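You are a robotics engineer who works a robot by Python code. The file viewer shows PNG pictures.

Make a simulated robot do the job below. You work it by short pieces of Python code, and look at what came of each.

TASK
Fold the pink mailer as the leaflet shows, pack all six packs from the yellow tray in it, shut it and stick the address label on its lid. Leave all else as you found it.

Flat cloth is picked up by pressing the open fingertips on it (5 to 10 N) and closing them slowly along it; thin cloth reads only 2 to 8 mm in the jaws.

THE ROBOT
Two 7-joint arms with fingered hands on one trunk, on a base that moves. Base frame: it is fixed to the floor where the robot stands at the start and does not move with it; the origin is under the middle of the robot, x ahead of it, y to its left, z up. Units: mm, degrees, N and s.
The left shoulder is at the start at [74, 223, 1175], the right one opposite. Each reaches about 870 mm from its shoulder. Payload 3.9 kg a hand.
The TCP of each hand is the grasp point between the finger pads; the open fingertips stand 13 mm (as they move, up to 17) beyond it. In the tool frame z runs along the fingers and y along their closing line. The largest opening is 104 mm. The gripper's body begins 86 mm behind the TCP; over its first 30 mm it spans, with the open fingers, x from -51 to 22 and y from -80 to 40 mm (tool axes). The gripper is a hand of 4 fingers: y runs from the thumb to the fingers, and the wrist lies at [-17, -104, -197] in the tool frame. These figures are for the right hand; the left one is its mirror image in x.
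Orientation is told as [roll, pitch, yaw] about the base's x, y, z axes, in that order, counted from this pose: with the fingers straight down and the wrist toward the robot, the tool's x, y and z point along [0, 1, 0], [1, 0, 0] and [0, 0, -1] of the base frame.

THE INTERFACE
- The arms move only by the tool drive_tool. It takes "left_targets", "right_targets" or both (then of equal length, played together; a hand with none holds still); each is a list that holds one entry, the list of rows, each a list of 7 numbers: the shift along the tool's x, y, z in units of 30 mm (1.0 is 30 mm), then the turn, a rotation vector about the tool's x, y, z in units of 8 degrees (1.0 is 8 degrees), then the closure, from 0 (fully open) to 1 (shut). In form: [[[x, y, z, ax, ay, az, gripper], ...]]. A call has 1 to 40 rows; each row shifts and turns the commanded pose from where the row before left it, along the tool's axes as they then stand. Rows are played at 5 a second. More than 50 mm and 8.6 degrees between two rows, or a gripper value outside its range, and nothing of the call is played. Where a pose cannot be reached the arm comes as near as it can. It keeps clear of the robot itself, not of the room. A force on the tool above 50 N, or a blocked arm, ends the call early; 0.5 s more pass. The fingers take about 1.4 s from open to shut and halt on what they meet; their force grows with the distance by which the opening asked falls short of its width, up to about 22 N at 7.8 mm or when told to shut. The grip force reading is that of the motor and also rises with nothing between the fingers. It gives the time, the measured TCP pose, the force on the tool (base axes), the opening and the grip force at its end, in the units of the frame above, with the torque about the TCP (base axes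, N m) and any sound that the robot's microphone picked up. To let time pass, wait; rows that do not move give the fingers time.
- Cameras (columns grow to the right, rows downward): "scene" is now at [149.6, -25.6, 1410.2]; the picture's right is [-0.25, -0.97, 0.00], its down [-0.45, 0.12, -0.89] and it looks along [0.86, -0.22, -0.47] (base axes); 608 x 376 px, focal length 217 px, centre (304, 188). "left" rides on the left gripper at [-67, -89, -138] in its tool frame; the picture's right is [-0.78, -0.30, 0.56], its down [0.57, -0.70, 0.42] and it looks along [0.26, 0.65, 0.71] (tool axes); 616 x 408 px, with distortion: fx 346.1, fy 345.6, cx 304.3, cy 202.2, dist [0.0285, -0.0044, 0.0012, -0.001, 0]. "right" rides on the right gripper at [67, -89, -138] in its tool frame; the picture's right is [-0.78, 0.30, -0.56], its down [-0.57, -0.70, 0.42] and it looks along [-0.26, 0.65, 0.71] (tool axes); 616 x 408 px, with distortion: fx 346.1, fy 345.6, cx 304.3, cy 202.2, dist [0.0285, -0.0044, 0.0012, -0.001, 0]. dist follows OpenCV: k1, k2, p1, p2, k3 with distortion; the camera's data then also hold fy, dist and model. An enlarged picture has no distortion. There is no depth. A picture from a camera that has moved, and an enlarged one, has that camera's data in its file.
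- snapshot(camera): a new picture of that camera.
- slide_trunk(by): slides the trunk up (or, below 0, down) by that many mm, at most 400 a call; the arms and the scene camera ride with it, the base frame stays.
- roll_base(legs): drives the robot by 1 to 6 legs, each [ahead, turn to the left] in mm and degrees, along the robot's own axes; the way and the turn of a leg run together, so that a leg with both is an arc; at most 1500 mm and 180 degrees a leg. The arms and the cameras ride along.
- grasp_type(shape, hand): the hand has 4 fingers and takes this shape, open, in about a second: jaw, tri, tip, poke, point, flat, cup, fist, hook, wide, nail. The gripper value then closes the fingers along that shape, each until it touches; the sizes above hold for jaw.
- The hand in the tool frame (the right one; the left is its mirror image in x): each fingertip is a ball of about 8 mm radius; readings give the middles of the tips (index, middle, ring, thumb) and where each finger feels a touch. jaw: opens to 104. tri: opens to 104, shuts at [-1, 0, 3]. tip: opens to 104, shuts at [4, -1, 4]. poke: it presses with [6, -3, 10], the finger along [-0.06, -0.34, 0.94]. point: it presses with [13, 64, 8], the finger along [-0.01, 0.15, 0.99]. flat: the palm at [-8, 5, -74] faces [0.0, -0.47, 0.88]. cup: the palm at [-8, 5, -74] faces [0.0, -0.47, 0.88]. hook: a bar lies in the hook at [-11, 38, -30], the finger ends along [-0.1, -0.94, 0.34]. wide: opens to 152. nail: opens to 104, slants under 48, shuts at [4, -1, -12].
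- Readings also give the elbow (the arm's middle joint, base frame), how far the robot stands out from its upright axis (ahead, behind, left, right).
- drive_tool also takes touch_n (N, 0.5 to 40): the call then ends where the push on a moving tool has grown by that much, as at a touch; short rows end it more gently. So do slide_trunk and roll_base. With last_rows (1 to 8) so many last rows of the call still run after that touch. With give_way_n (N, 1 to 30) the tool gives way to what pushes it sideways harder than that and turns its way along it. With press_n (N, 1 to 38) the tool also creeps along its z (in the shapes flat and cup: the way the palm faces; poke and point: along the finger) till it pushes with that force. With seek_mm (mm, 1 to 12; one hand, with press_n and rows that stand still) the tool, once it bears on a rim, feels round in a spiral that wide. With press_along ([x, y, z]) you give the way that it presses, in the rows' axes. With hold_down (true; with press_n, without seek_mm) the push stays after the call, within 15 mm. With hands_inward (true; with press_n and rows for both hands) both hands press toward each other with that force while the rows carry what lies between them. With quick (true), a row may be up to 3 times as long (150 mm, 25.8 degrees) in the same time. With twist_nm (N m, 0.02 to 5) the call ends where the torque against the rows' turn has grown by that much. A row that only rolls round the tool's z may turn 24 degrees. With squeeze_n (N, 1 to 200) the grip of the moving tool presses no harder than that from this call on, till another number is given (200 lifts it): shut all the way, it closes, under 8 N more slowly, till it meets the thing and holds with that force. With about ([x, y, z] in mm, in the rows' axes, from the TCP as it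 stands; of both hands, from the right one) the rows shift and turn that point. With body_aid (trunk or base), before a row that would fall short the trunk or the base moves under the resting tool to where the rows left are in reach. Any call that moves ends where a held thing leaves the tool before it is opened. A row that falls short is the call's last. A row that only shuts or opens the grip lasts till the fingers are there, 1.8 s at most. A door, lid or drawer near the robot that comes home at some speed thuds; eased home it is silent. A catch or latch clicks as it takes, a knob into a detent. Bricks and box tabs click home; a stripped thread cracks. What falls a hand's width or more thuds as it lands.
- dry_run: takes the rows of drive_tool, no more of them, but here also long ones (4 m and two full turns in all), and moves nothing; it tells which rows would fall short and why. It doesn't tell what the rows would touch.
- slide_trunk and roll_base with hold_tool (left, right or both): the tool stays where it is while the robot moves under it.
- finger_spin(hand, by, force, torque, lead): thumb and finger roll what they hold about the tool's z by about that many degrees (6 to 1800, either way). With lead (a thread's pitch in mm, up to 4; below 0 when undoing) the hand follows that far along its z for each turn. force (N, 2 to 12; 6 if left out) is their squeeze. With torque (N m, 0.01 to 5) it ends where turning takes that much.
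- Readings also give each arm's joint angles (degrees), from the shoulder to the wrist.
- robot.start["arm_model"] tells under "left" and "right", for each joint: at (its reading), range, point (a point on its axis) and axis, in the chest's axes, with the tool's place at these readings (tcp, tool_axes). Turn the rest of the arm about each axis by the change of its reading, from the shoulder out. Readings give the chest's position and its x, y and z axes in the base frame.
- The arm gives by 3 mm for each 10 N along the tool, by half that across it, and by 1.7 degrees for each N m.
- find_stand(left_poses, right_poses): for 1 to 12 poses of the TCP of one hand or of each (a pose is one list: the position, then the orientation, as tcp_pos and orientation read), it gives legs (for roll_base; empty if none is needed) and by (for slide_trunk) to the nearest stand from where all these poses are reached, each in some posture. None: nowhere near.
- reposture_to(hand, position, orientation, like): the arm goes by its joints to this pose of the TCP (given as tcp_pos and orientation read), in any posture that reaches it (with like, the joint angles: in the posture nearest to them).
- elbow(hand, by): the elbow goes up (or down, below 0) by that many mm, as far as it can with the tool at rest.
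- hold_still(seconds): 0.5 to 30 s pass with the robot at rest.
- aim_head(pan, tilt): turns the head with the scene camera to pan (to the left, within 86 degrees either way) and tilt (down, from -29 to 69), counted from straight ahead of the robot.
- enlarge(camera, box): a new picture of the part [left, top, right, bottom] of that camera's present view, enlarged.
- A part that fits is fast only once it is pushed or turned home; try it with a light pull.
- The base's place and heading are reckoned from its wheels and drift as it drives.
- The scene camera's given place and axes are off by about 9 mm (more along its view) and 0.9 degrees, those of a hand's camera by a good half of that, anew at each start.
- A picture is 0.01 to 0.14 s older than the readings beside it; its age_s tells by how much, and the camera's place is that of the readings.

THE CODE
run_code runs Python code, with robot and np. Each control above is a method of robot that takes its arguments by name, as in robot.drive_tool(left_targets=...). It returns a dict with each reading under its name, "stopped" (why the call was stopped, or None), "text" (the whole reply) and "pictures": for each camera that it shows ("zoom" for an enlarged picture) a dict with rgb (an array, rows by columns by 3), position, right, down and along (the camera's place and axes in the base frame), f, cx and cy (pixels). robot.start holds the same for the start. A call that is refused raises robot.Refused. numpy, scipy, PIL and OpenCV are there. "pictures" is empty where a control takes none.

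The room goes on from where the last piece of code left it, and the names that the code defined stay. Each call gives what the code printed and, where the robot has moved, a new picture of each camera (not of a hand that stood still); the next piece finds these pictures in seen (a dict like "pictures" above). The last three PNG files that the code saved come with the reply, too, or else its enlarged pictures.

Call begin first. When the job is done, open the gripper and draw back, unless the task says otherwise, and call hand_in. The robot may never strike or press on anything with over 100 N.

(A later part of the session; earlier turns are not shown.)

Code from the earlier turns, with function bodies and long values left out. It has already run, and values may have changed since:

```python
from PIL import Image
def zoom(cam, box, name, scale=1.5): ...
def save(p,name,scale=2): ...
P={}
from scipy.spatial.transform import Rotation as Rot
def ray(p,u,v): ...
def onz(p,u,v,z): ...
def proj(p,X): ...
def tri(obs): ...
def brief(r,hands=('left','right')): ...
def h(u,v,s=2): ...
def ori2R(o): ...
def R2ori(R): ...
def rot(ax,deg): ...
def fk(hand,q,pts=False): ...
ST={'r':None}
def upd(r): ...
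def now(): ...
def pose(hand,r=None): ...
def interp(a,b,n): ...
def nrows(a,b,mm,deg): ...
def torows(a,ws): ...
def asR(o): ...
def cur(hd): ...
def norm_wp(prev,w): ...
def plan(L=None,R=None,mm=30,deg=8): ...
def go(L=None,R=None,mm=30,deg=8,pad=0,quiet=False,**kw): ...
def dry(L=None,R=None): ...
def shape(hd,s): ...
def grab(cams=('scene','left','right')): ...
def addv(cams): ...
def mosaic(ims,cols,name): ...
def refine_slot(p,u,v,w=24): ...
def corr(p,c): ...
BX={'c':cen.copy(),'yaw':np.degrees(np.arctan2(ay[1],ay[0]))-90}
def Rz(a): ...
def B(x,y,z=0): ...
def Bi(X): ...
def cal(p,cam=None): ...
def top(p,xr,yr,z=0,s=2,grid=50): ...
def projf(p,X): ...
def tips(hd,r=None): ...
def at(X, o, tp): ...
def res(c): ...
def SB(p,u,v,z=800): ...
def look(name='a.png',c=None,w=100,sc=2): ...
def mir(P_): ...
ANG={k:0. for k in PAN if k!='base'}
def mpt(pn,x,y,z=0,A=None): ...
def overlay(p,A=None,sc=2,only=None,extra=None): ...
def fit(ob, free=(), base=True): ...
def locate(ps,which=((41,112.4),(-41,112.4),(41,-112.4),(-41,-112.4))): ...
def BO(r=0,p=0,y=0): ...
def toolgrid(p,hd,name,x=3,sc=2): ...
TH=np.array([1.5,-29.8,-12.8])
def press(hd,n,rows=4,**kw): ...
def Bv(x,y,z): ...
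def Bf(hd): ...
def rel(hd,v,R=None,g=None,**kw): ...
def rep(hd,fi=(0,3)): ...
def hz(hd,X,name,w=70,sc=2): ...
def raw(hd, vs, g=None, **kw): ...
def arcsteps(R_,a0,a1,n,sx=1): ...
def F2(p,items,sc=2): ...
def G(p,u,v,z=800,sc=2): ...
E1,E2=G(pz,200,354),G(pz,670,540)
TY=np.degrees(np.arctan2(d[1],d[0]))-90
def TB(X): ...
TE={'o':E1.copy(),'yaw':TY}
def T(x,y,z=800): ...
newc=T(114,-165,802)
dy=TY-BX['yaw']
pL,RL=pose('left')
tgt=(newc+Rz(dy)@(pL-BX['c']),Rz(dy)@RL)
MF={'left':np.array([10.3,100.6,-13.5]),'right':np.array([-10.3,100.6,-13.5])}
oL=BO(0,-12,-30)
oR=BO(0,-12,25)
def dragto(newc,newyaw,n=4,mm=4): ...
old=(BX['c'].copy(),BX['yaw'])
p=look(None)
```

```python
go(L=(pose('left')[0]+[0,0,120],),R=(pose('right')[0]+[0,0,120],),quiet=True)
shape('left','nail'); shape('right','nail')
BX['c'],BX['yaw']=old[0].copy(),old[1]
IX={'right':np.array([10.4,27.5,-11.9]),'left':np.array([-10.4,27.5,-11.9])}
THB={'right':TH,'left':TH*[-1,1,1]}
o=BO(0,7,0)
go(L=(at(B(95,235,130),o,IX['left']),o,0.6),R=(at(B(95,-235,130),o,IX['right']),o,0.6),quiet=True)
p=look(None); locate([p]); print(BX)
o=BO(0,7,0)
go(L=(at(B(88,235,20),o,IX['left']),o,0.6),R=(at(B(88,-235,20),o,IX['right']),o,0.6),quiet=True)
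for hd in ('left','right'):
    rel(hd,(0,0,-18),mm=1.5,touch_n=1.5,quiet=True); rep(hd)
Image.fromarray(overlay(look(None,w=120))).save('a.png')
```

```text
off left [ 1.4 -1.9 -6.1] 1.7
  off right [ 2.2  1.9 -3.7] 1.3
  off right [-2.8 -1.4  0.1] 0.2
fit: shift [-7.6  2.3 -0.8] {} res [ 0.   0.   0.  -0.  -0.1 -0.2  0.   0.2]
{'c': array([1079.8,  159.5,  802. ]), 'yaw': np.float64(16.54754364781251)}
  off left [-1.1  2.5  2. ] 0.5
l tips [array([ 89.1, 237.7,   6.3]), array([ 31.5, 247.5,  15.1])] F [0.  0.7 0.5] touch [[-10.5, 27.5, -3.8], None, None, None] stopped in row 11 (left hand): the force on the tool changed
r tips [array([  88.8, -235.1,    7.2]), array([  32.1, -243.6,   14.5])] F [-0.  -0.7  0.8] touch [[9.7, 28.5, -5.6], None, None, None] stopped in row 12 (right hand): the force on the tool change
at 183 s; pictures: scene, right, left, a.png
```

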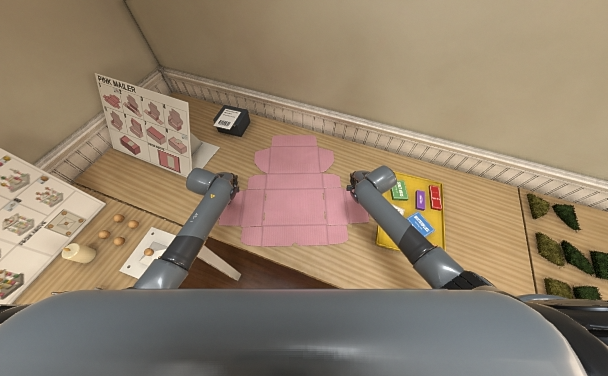

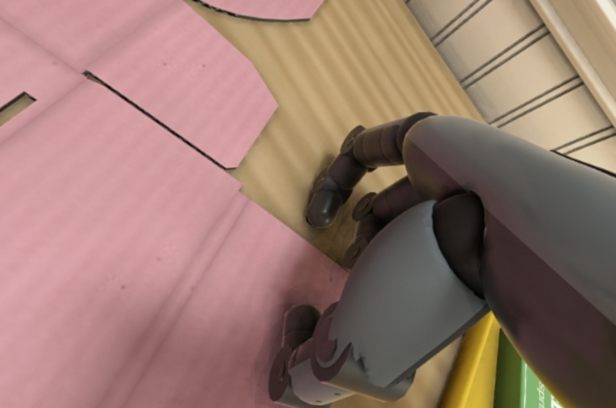

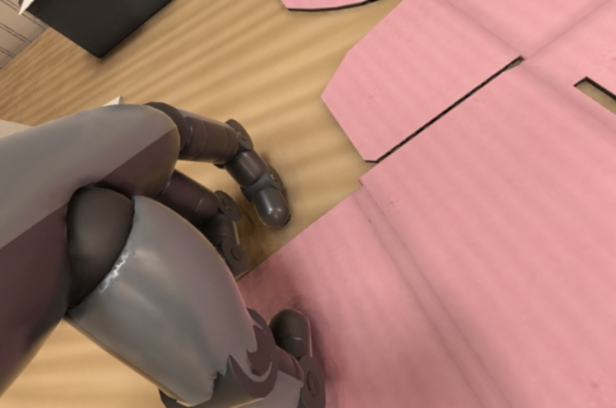

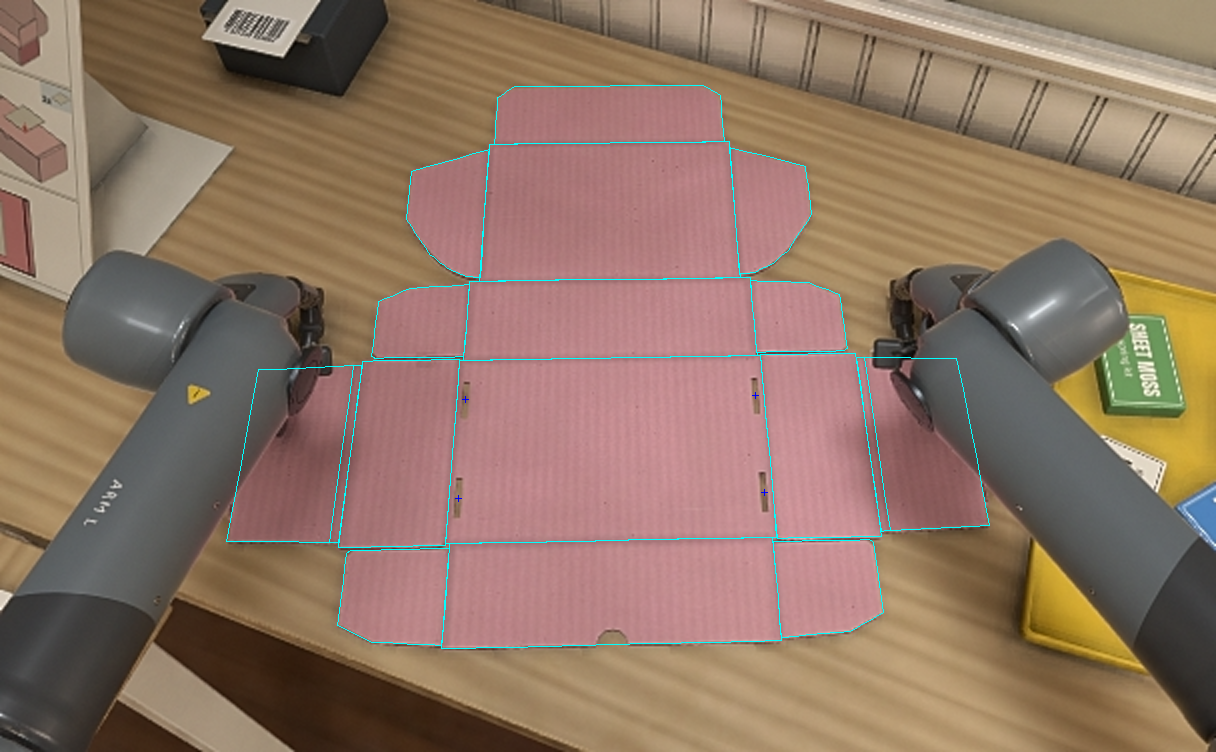

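```python
go(L=(pose('left')[0]+Bv(-10,0,0),),R=(pose('right')[0]+Bv(-10,0,0),),mm=3,press_n=1.5,quiet=True); rep('left'); rep('right')
dragto(BX['c']+(newc-BX['c'])*0.5,BX['yaw']+(TY-BX['yaw'])*0.5,n=1.5,mm=4); rep('left'); rep('right')
p=look(None,w=120); Image.fromarray(overlay(p)).save('a.png')
```

```text
l tips [array([ 79.7, 235.8,   4.4]), array([ 21.8, 245.9,  12.7])] F [0.7 0.1 2.2] touch [[-9.4, 28.3, -5.2], None, None, None] 
r tips [array([  78.4, -235.6,    6.1]), array([  20.9, -244.7,   14.1])] F [1.9 0.9 2.3] touch [[11.6, 26.2, -4.3], None, None, None] 
l tips [array([ 51.1, 258. ,  42.4])] F [-0.2  0.1  1.7] touch [[-9.9, 28.3, -5.4], None, None, None] 
r tips [array([  52.2, -256.2,   43.3])] F [ 0.9  0.5 -0.3] touch [[9.8, 24.3, -6.4], None, None, None] 
l tips [array([ 78.7, 236.6,   4.9]), array([ 20.7, 246.5,  13.2])] F [-0.2  0.1  1.7] touch [[-9.9, 28.3, -5.4], None, None, None] 
r tips [array([  79.4, -234.7,    6.1]), array([  21.3, -244. ,   13.4])] F [ 0.9  0.5 -0.3] touch [[9.8, 24.3, -6.4], None, None, None]
at 190 s; pictures: scene, right, left, a.png
```

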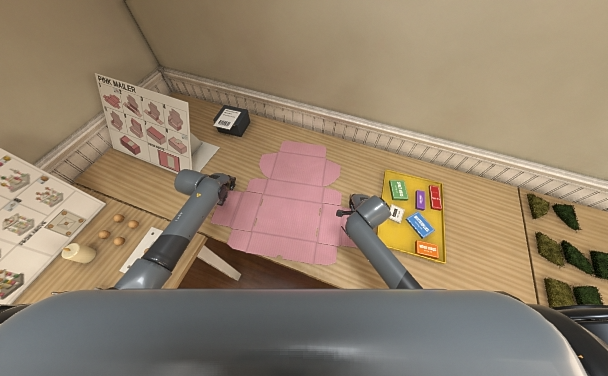

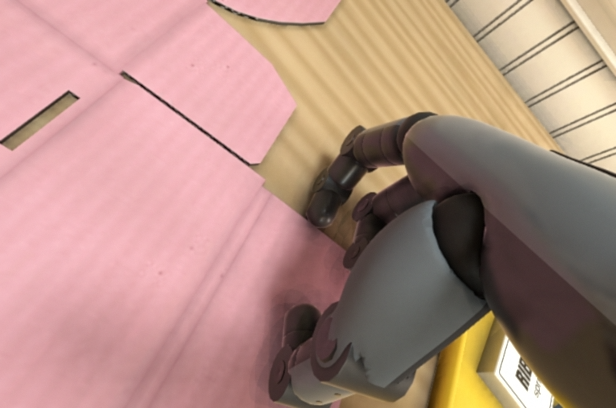

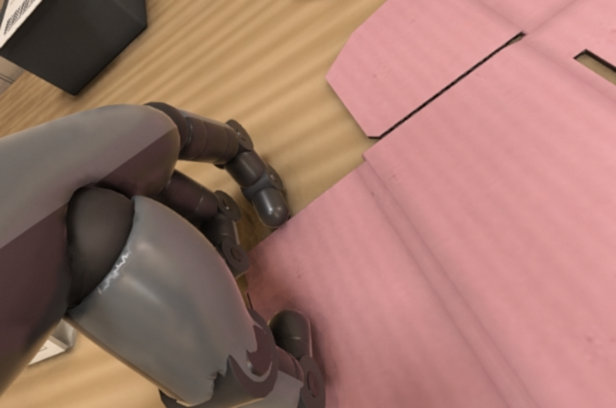

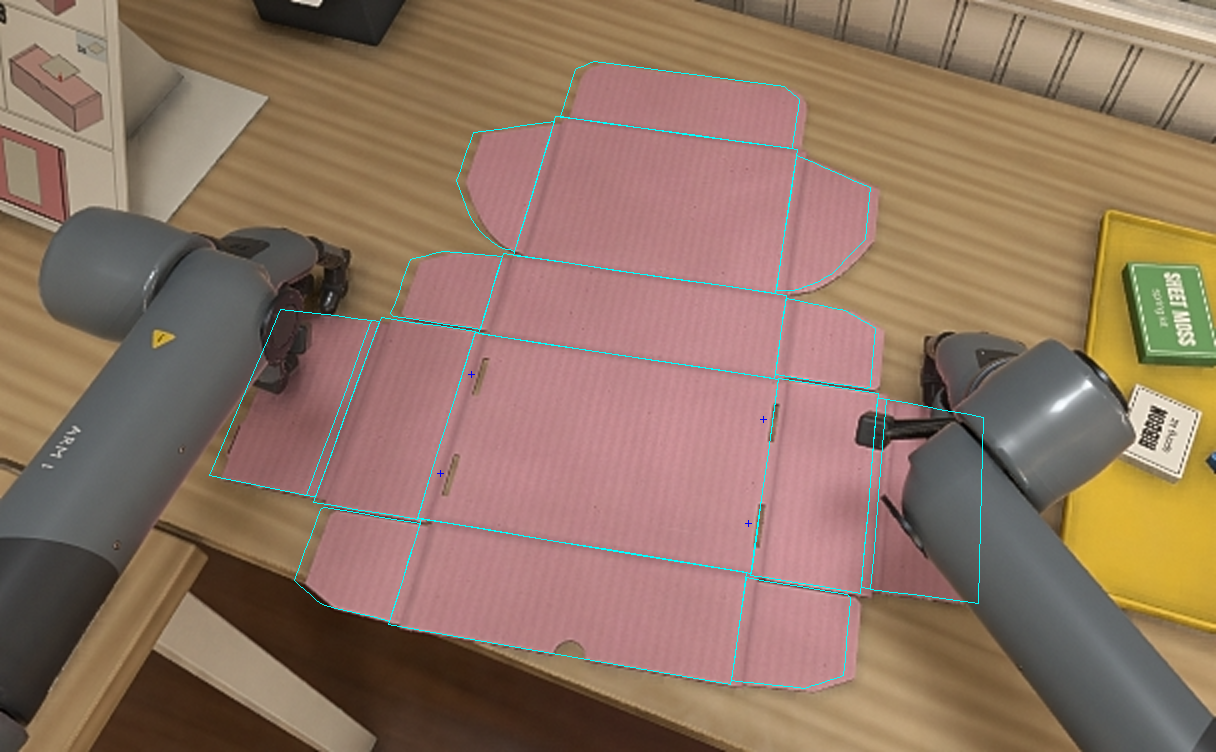

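```python
dragto(newc,TY,n=1.5,mm=4)
go(L=(pose('left')[0]+Bv(6,0,0),),R=(pose('right')[0]+Bv(6,0,0),),quiet=True)
go(L=(pose('left')[0]+Bv(0,0,60),),R=(pose('right')[0]+Bv(0,0,60),),quiet=True)
x0,y0,h0=ST['r']['robot x, y, heading']
def RB(x,y,z): return np.r_[(np.array([x0,y0,0])+Rz(h0)@[x,y,0])[:2],z]
go(L=(RB(400,190,1050),ori2R([0,0,h0-30])),R=(RB(400,-190,1050),ori2R([0,0,h0+30])),quiet=True)
p=look(None,w=130); Image.fromarray(overlay(p)).save('a.png')
```

```text
l tips [array([ 52. , 256.4,  44. ])] F [0.2 0.4 0.2] touch [[-9.8, 28.1, -3.6], None, None, None] 
r tips [array([  51.5, -255.9,   43. ])] F [-0.2  0.5  1.3] touch [[10.2, 23.9, -6.2], None, None, None] 
  off left [ 0.4 -2.6  2.1] 0.4
at 200 s; pictures: scene, right, left, a.png
```

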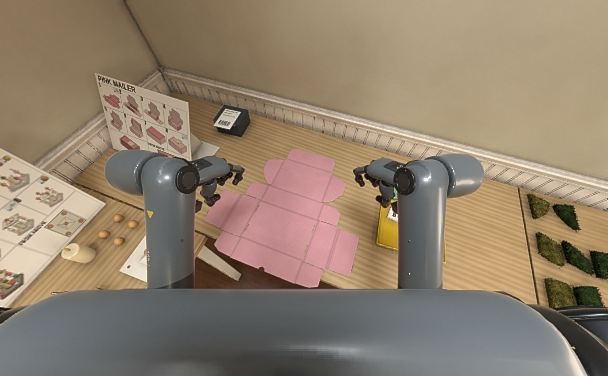

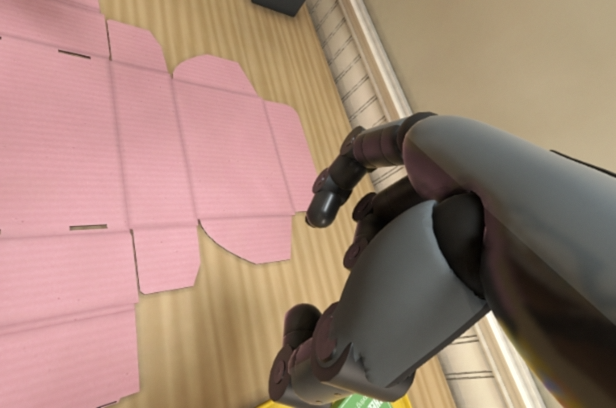

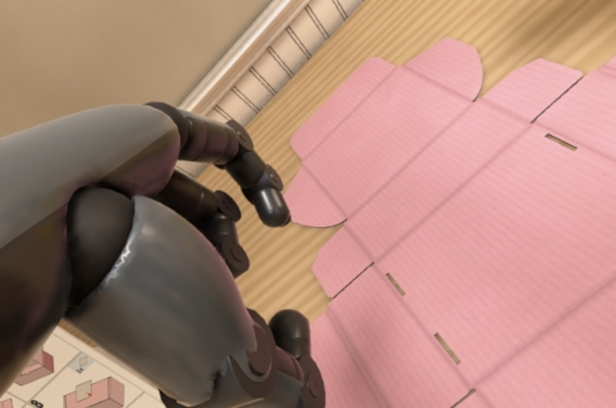

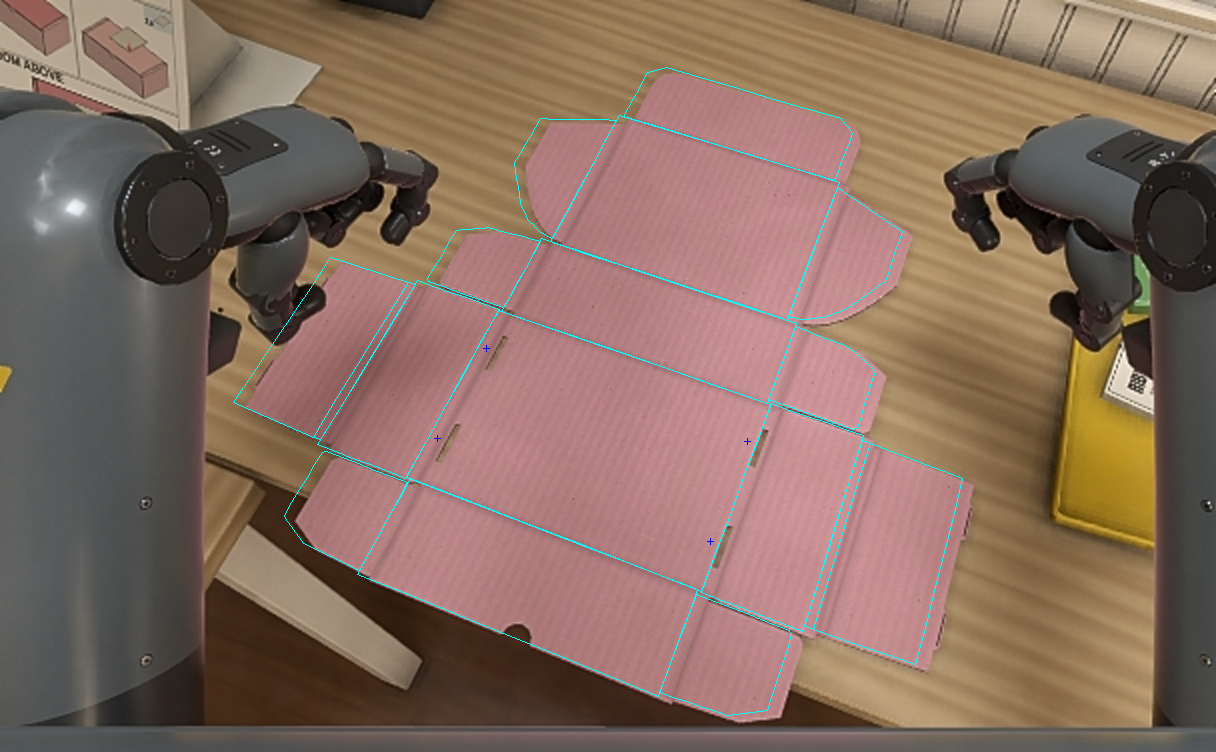

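```python
q=dict(P['s2'],cam='scene'); q=cal(q)
print('lantern leaflet',G(q,541,274),G(q,690,232),'dowel base',G(q,636,360,820),G(q,593,312,820))
fit(F2(p,[((496,352),'base',(41,112.4)),((448,442),'base',(-41,112.4)),((759,447),'base',(41,-112.4)),((723,546),'base',(-41,-112.4))])); print(BX)
r=upd(robot.slide_trunk(by=90))
x0,y0,h0=r['robot x, y, heading']; Tg=B(-455,-8)[:2]
# back up, then come in at 30 degrees
hb=-20.; A_=np.array([[-np.cos(np.radians(hb)),np.cos(np.radians(25))],[-np.sin(np.radians(hb)),np.sin(np.radians(25))]]); a_,b_=np.linalg.solve(A_,Tg-[x0,y0]); print(a_,b_)
r=upd(robot.roll_base(legs=[[0,hb-h0],[-float(a_),0],[0,25-hb],[float(b_),0],[0,float(BX['yaw']-25)]])); brief(r); print(r['robot x, y, heading'])
r=upd(robot.slide_trunk(by=-90))
p=look(None,w=120); Image.fromarray(overlay(p)).save('a.png')
```

```text
lantern leaflet [502.4 894.1 800. ] [952.7 850.5 800. ] dowel base [493.5 506.2 820. ] [508.7 675.1 820. ]
fit: shift [-1.2 -9.7 -0.1] {} res [ 0.3  0.1 -0.1  0.1  0.1 -0.3 -0.3  0.1]
{'c': array([981.2, 185.1, 802. ]), 'yaw': np.float64(-5.5468823749221405)}
312.5811320310039 222.81862703308045
L [ 954.6  363.3 1142.5] [  0.2   0.4 -36.8] F [-0.1 -0.2 -0.4] w 41.6 ff 0.0 elb [ 586.7  438.9 1154.6]
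R [ 912.6  -12.1 1138.1] [-0.2  0.1 23.4] F [-0.1 -1.3 -0.7] w 41.1 ff 0.1 elb [ 534.6    3.1 1153.7]
[533.7, 221.3, -6.4]
at 212 s; pictures: scene, right, left, a.png
```

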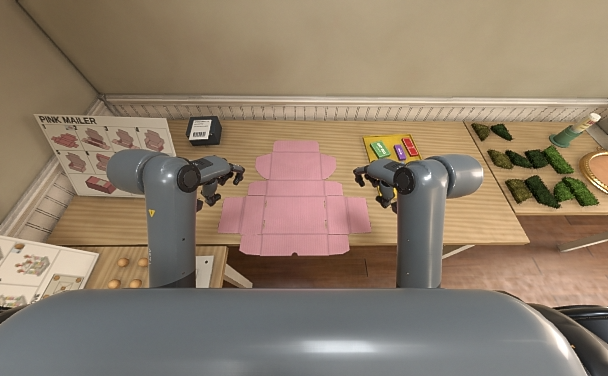

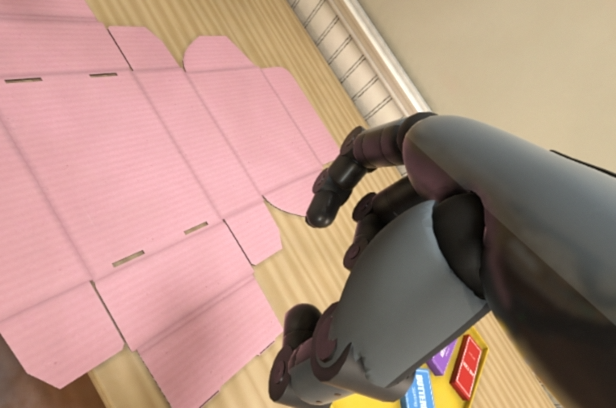

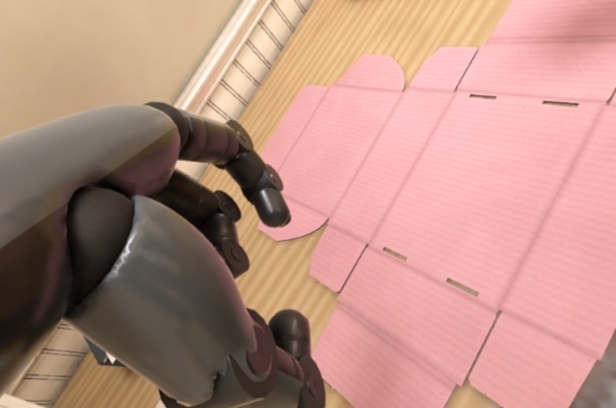

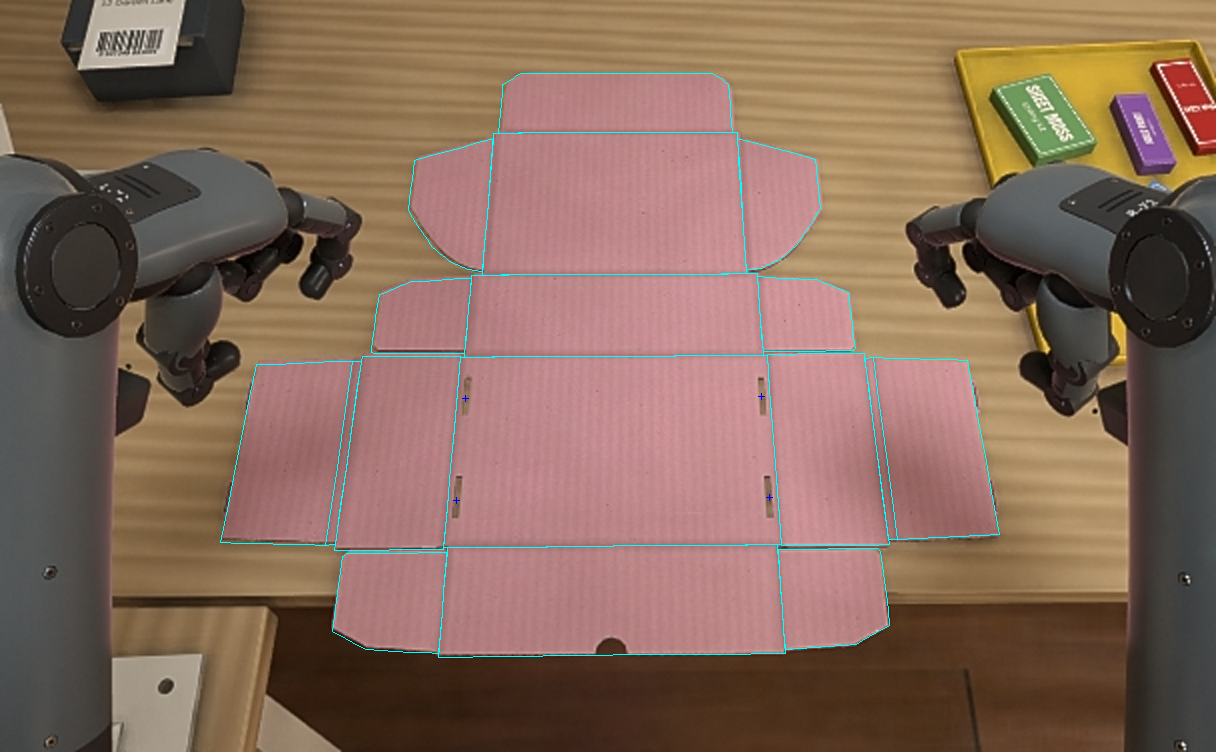

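```python
g=grab(); locate([cal(g['left']),cal(g['right']),p]); print(BX)
TE['o']=G(p,600,590); TE['yaw']=np.degrees(np.arctan2(*(G(p,300,594)-G(p,1100,592))[1::-1]))-90; print(TE,Bi(TE['o']))
shape('left','jaw')
oL=BO(0,0,-90); oR=BO(0,-28,0); Y=-45
go(L=(B(-15,62,120),oL,0.3),R=(at(B(-185,Y,130),oR,TH),oR,0.6),quiet=True)
go(L=(B(-15,62,25),oL,0.3),R=(at(B(-172,Y,20),oR,TH),oR,0.6),quiet=True)
r=go(L=(B(-15,62,0),),mm=2,touch_n=3,quiet=True)
press('left',12,hold_down=True,rows=6); rep('left',(0,1,3))
go(R=(at(B(-172,Y,-13),oR,TH),),mm=6,touch_n=3,quiet=True); rep('right')
go(R=(at(B(-143,Y,-13),oR,TH),),mm=5,touch_n=3,quiet=True); rep('right')
```

```text
fit: shift [ 0.8 -0.4 -0.6] {} res [-0.7  0.  -0.2  0.6 -0.7  0.4 -0.7  0.5  0.2  0.7 -0.2  0.6  0.   0.6 -0.4  0.6  0.3  0.3  0.   0.3  0.2 -0.   0.1  0.4]
{'c': array([981.9, 184.6, 802. ]), 'yaw': np.float64(-6.104277253804045)}
{'o': array([875.2, 203.9, 800. ]), 'yaw': np.float64(-6.04152909602189)} [-108.2    7.8   -2. ]
  off left [-16.4  99.5 114.8] 52.3
  off right [  82.3 -157.2  109.3] 38.3
  off left [-14.   90.3 189.4] 47.0
  off right [  67.6 -155.2  218.9] 38.3
L [975.5 250.5 814.9] [  0.2  -0.7 -49. ] F [-1.8  1.3 11.8] w 71.7 ff 0.1 elb [ 605.8  489.7 1062.9]
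  > left_touch: [-, [10.6, 43.9, 13.5], -, [-3.8, -51.8, 12.5]]
l tips [array([11.3, 27.1,  9.8]), array([26.7, 42.9,  9.4]), array([-46.7,  95.7,   9. ])] F [-1.9  1.1 11.8] touch [None, [10.6, 43.9, 13.5], None, [-3.8, -51.8, 12.5]] 
r tips [array([-115.5,  -32.8,   10.7]), array([-161.1,  -67.7,    9.2])] F [-0.1 -0.9  1.5] touch [[13.8, 22.7, -4.2], None, None, None] stopped in row 11 (right hand): the force on the tool change
r tips [array([-111.3,  -30.2,    8.3]), array([-158.9,  -65.8,    7.3])] F [-1.1 -0.8  2.5] touch [[14.1, 22.8, -3.4], None, None, None] stopped in row 3 (right hand): the force on the tool changed
at 256 s; pictures: scene, right, left
```

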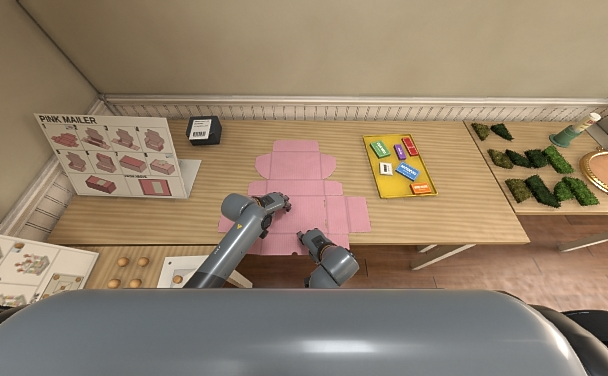

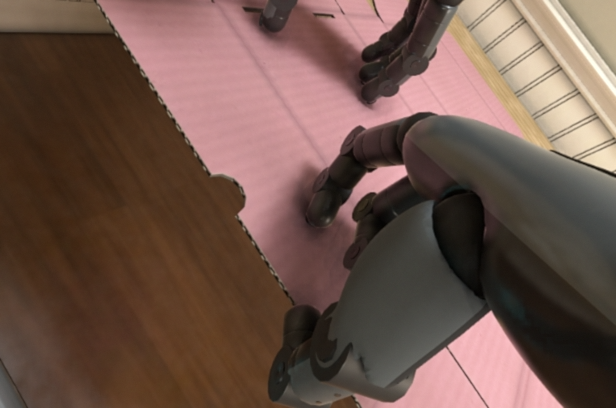

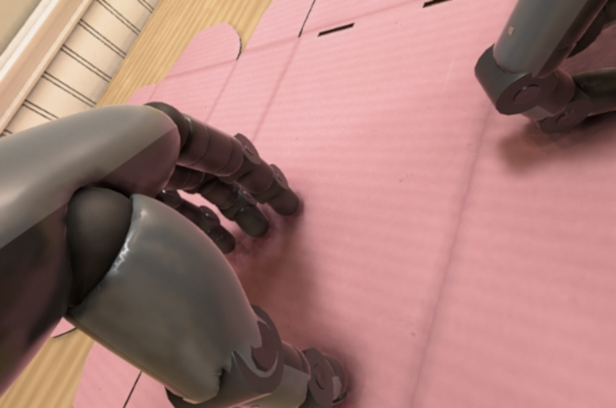

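```python
print(ST['r']['text'])
_go=go
class Off(Exception): pass
def go(L=None,R=None,tol=12,**kw):
    st,W=plan(L,R,kw.get('mm',30),kw.get('deg',8))
    r=_go(L,R,**kw)
    if not r['stopped']:
        for k in W:
            q,Q=pose(k); e=np.linalg.norm(q-W[k][-1][0]); ea=np.degrees(np.linalg.norm(Rot.from_matrix(Q.T@W[k][-1][1]).as_rotvec()))
            if (e>tol and 'press_n' not in kw) or ea>5: print(r['text']); raise Off(k)
    elif not any(a in kw for a in ('touch_n','twist_nm')): print(r['text']); raise Off('stopped')
    return r
go(L=(pose('left')[0]+[0,0,60],),R=(pose('right')[0]+[0,0,60],))
dry(L=(B(-15,62,80),oL,0.3)); dry(R=(at(B(-185,Y,80),oR,TH),oR,0.6));
```

```text
time: 256.1
left_tcp_pos: [977.2, 249.9, 815.8]
left_orientation: [0.6, -0.5, -49.3]
left_ft_force: [0.6, 0.3, 12.9]
left_still pressing with: 12
left_torque: [-0.05, -0.1, 0.11]
left_width: 69.2
left_finger_force: 0.4
left_shape: jaw
left_fingertips: [[-11.2, 43.1, 4.3], [10.7, 43.1, 2.8], [33.7, 43.3, 0.3], [-0.1, -45.3, 1.3]]
left_touch: [[-15.7, 45.9, 12.0], [9.6, 42.7, 12.5], -, [-3.4, -50.6, 11.7]]
left_joint angles: [-9.6, 12.5, -30.9, 102.0, 15.9, -51.2, -17.2]
left_elbow: [609.2, 488.2, 1063.7]
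right_tcp_pos: [845.6, 146.3, 797.6]
right_orientation: [-0.6, -1.5, 21.7]
right_ft_force: [-1.2, -0.7, 2.5]
right_torque: [0.07, -0.05, 0.05]
right_width: 41.5
right_finger_force: 0.0
right_shape: nail
right_fingertips: [[10.3, 28.6, -12.1], [-11.3, -3.1, -45.9], [-29.5, -7.5, -54.2], [1.0, -30.1, -12.5]]
right_touch: [[14.1, 22.8, -3.4], -, -, -]
right_joint angles: [-30.3, 12.5, -42.7, 106.9, -18.4, -38.3, 13.2]
right_elbow: [441.5, -23.6, 1091.5]
right joints allow a turn about the tool's z of: [10.0, -180.0]
trunk travel left (down, up): [-803.0, 137.0]
robot x, y, heading: [533.7, 221.3, -6.4]
stands out: [514.0, 235.0, 338.0, 323.0]
chest position: [533.7, 224.1, 1351.4]
chest axes: [[0.9937, -0.1116, 0.0015], [0.1116, 0.9938, 0.0002], [-0.0015, -0.0001, 1.0]]
head pan, tilt: [0.0, 58.0]
stopped in row 3 (right hand): the force on the tool changed by as much as was asked; the commanded pose now lies on the row's line, as far along as the tool got
L [975.7 251.3 869.1] [  0.4   0.1 -49.6] F [ 0.4 -0.5  0. ] w 71.4 ff 0.0 elb [ 608.1  494.9 1066.6]
R [846.8 145.4 858.5] [-0.6 -1.5 21.8] F [ 1.3  0.6 -0.4] w 42.5 ff 0.1 elb [ 430.8  -31.2 1099.6]
  off left [-1.5  1.4 -6.7] 0.7
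every row is in reach
left fingertips at the last pose, as now bent (base frame): [[959.0, 205.0, 877.0], [981.0, 203.0, 877.0], [1003.0, 201.0, 881.0], [979.0, 293.0, 878.0]]
every row is in reach
right fingertips at the last pose, as now bent (base frame): [[844.0, 164.0, 907.0], [798.0, 148.0, 922.0], [789.0, 130.0, 928.0], [791.0, 160.0, 881.0]]
at 257 s; pictures: scene, right, left
```

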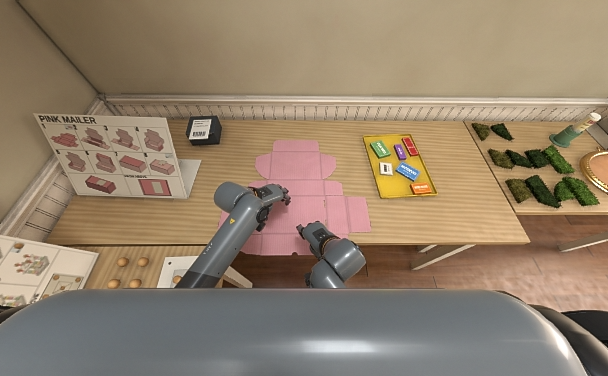

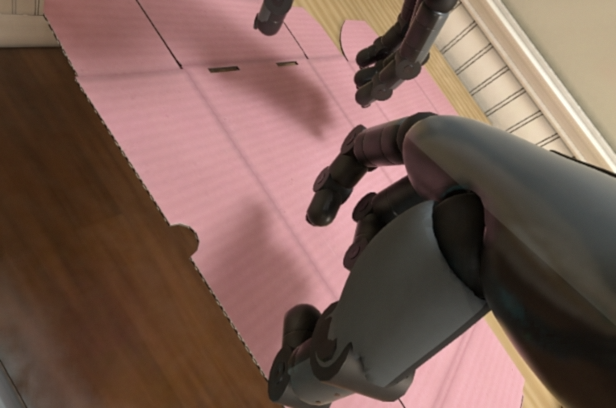

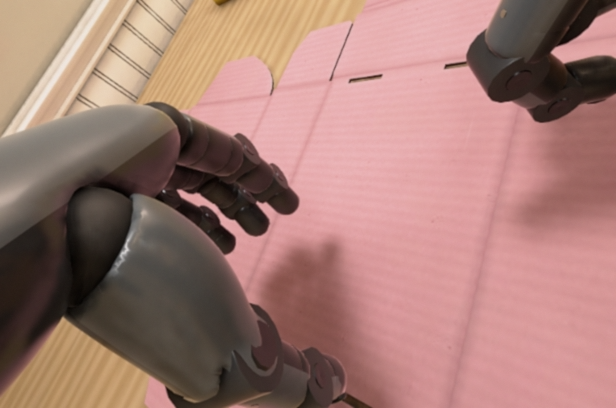

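```python
go(L=(B(-15,62,70),oL,0.3),R=(at(B(-180,Y,70),oR,TH),oR,0.6),mm=15,deg=5)
p=look(None); Image.fromarray(overlay(p)).save('a.png')
```

```text
L [974.3 248.3 872.1] [ -0.1  -0.4 -95.9] F [ 0.2  0.5 -0.3] w 71.4 ff 0.1 elb [ 708.   542.9 1090. ]
R [830.  155.1 872.8] [ -0.1 -27.6  -5.8] F [ 0.1  0.3 -0.6] w 42.5 ff 0.1 elb [ 381.8  -23.1 1131.1]
at 261 s; pictures: scene, right, left, a.png
```

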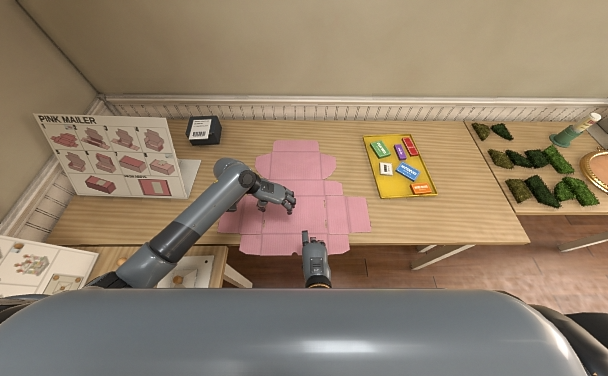

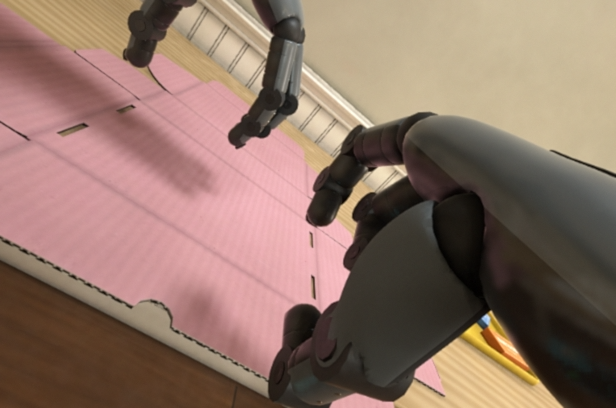

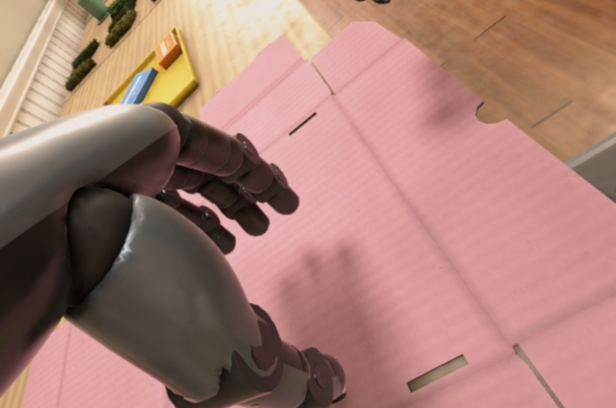

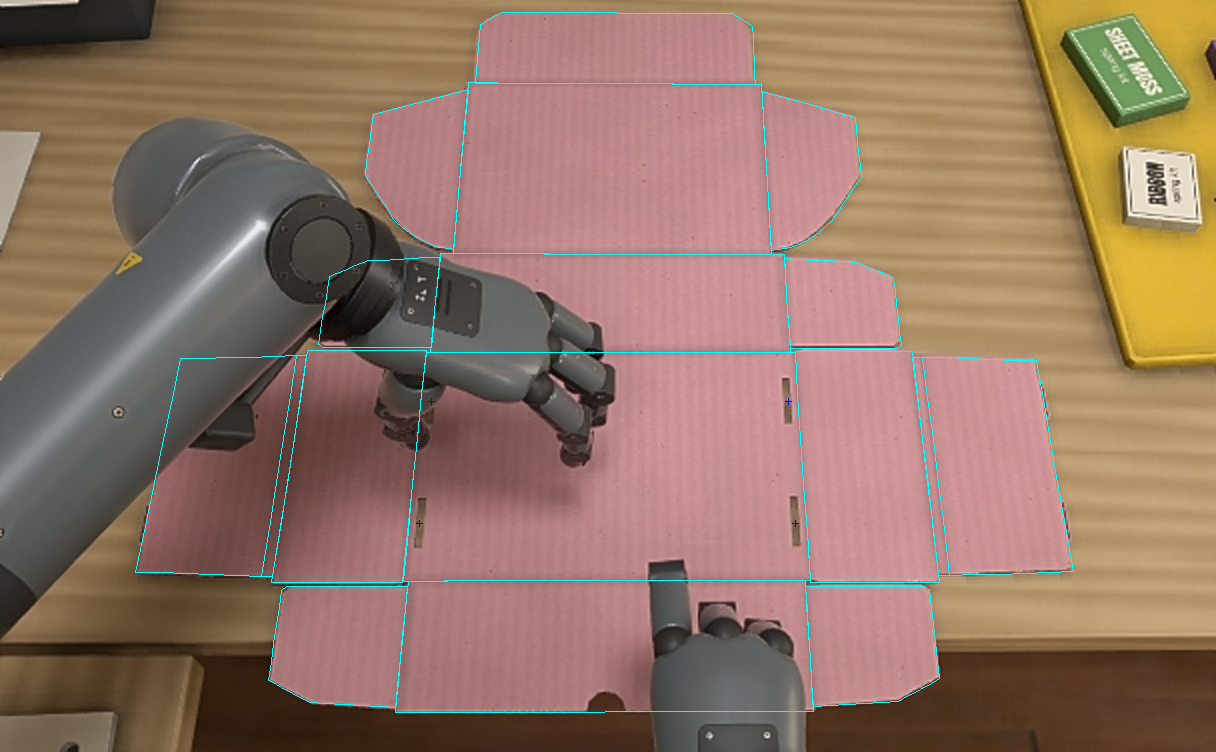

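```python
go(L=(B(-15,62,25),oL,0.3),R=(at(B(-172,Y,15),oR,TH),oR,0.6),quiet=True,mm=15)
r=go(L=(B(-15,62,0),),mm=2,touch_n=3,quiet=True)
press('left',12,hold_down=True,rows=6); rep('left',(0,1,3))
go(R=(at(B(-172,Y,-13),oR,TH),),mm=6,touch_n=3,quiet=True); rep('right')
go(R=(at(B(-143,Y,-13),oR,TH),),mm=5,touch_n=3,quiet=True); rep('right')
def fw(th,r=67,off=10,Y=-45):
    a=np.radians(th); X=B(-76.5-r*np.cos(a)-off*np.sin(a),Y,r*np.sin(a)-off*np.cos(a)); o=BO(0,np.interp(th,[0,20,80],[-28,-28,0]),0)
    return (at(X,o,TH),o,0.6)
if not ST['r']['stopped']:
  for a0,a1 in ((0,10),(10,20),(20,40),(40,60)):
    go(R=[fw(t) for t in np.linspace(a0,a1,5)[1:]],pad=3,quiet=True); print(a1,end=' '); rep('right',(3,))
ANG['F']=60
p=look(None); Image.fromarray(overlay(p)).save('a.png')
```

```text
L [973.  246.7 815.3] [  0.2  -0.2 -96. ] F [-1.4  0.6 11.5] w 75.0 ff 0.1 elb [ 709.4  530.7 1087.4]
  > left_touch: [-, [10.7, 43.7, 13.0], -, [-3.1, -50.8, 12.6]]
l tips [array([-25.6,  16.6,   9.8]), array([-4. , 17.1,  9.9]), array([-15.2, 106. ,  10.4])] F [-1.5  0.4 11.5] touch [None, [10.7, 43.7, 13.0], None, [-3.1, -50.8, 12.6]] 
r tips [array([-119.1,  -37.2,   13.5]), array([-171. ,  -46.3,  -14. ])] F [-0.1 -0.1 -0.2] touch None 
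r tips [array([-90.9, -35.6,  14.1]), array([-142.9,  -44.7,  -13.3])] F [-0.4 -0.   0. ] touch None 
10 r tips [array([-146.1,  -45.7,    1. ])] F [-0.3 -0.  -2. ] touch [None, None, None, [0.3, -24.7, -18.4]] 
20 r tips [array([-142.4,  -46.4,   13.9])] F [-0.8 -0.2 -3.5] touch [None, None, None, [1.1, -25.0, -17.0]] 
40 r tips [array([-132.9,  -45.5,   36.3])] F [-2.  -2.2 -4.4] touch [None, None, None, [-0.4, -23.9, -17.0]] 
60 r tips [array([-119.1,  -46.9,   52.4])] F [-2.3 -0.  -2.8] touch [None, None, None, [0.7, -23.8, -15.6]]
at 277 s; pictures: scene, right, left, a.png
```

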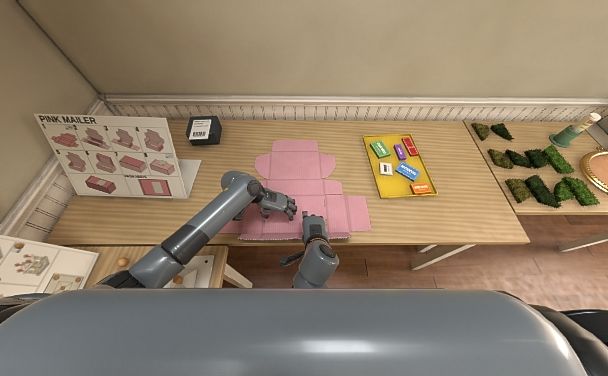

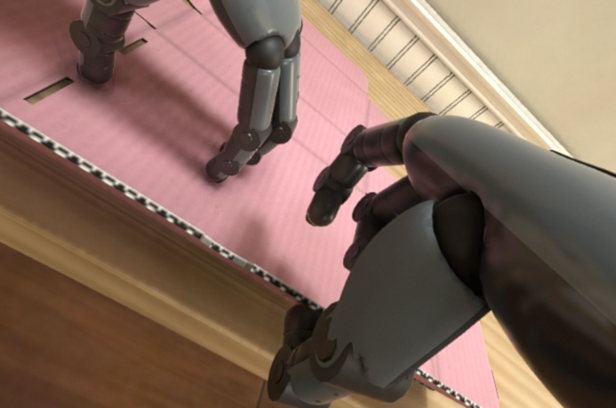

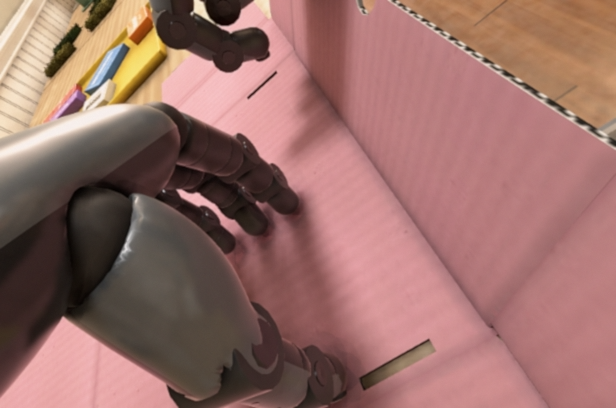

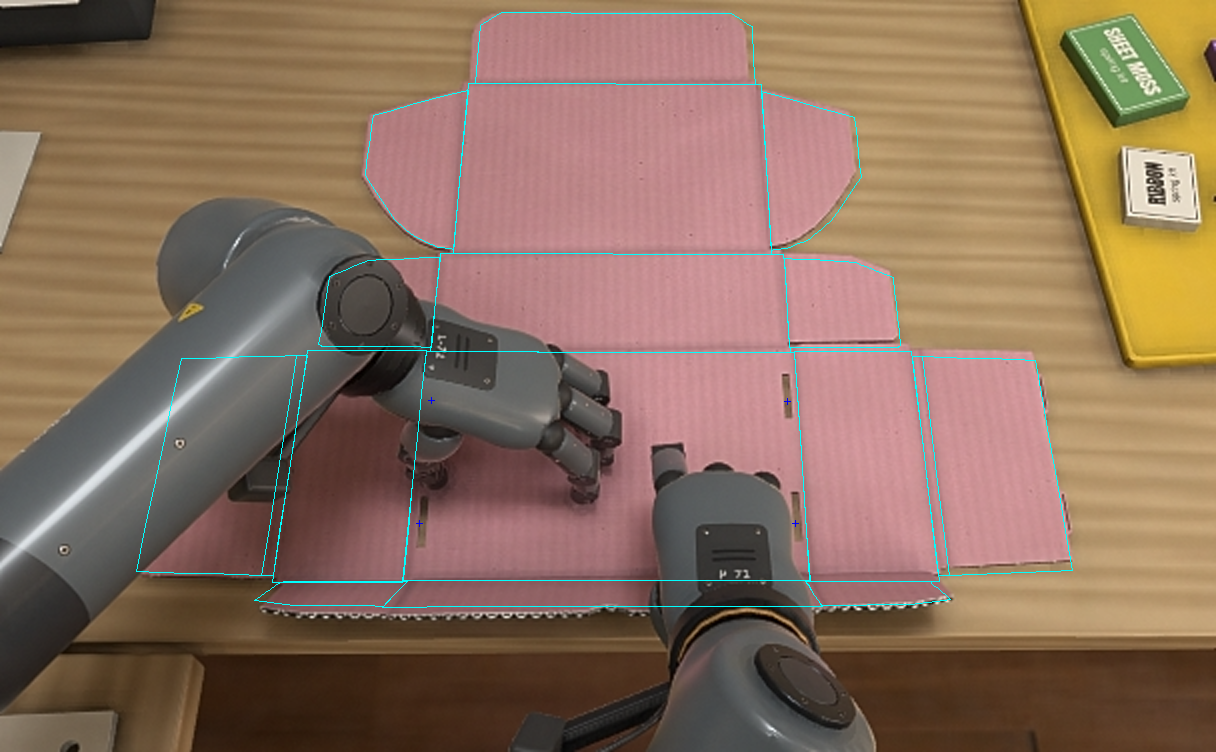

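```python
press('left',20,hold_down=True,rows=5)
for a0,a1 in ((60,90),(90,112)):
    go(R=[fw(t,r=66) for t in np.linspace(a0,a1,7)[1:]],pad=3,quiet=True); print(a1,end=' '); rep('right',(3,))
ANG['F']=112
p=look(None); Image.fromarray(overlay(p)).save('b.png')
for a0,a1 in ((112,102),(102,92),(92,82),(82,72)):
    go(R=[fw(t,r=66) for t in np.linspace(a0,a1,3)[1:]],pad=3,quiet=True); print(a1,end=' '); rep('right',(3,))
ANG['F']=80
p=look(None); Image.fromarray(overlay(p)).save('a.png')
```

```text
L [974.1 243.4 816.2] [  0.5  -0.2 -95.8] F [-1.9 -2.2 21.1] w 76.0 ff 0.1 elb [ 711.   529.5 1087.4]
  > left_touch: [-, [8.9, 42.9, 12.8], -, [-4.4, -52.2, 12.2]]
  > right_touch: [-, -, -, [1.5, -23.3, -16.2]]
90 r tips [array([-85.9, -46.5,  65.3])] F [-3.4  0.2 -1. ] touch [None, None, None, [0.5, -23.3, -12.3]] 
112 r tips [array([-60.6, -45.4,  66.3])] F [-3.5  0.  -0.6] touch [None, None, None, [-5.2, -22.5, -4.6]] 
102 r tips [array([-71.1, -46.6,  66.4])] F [-2.2  0.2  0.6] touch [None, None, None, [-1.5, -21.8, -9.5]] 
92 r tips [array([-83.8, -46.7,  67.1])] F [-1.4 -0.1 -0.2] touch [None, None, None, [0.9, -22.9, -13.0]] 
82 r tips [array([-95.2, -45.9,  64.6])] F [-1.3  0.6 -0.2] touch [None, None, None, [-0.1, -22.1, -13.6]] 
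72 r tips [array([-106. ,  -44.9,   59.5])] F [ 0.6 -1.  -0.6] touch None
at 287 s; pictures: scene, right, b.png, a.png
```

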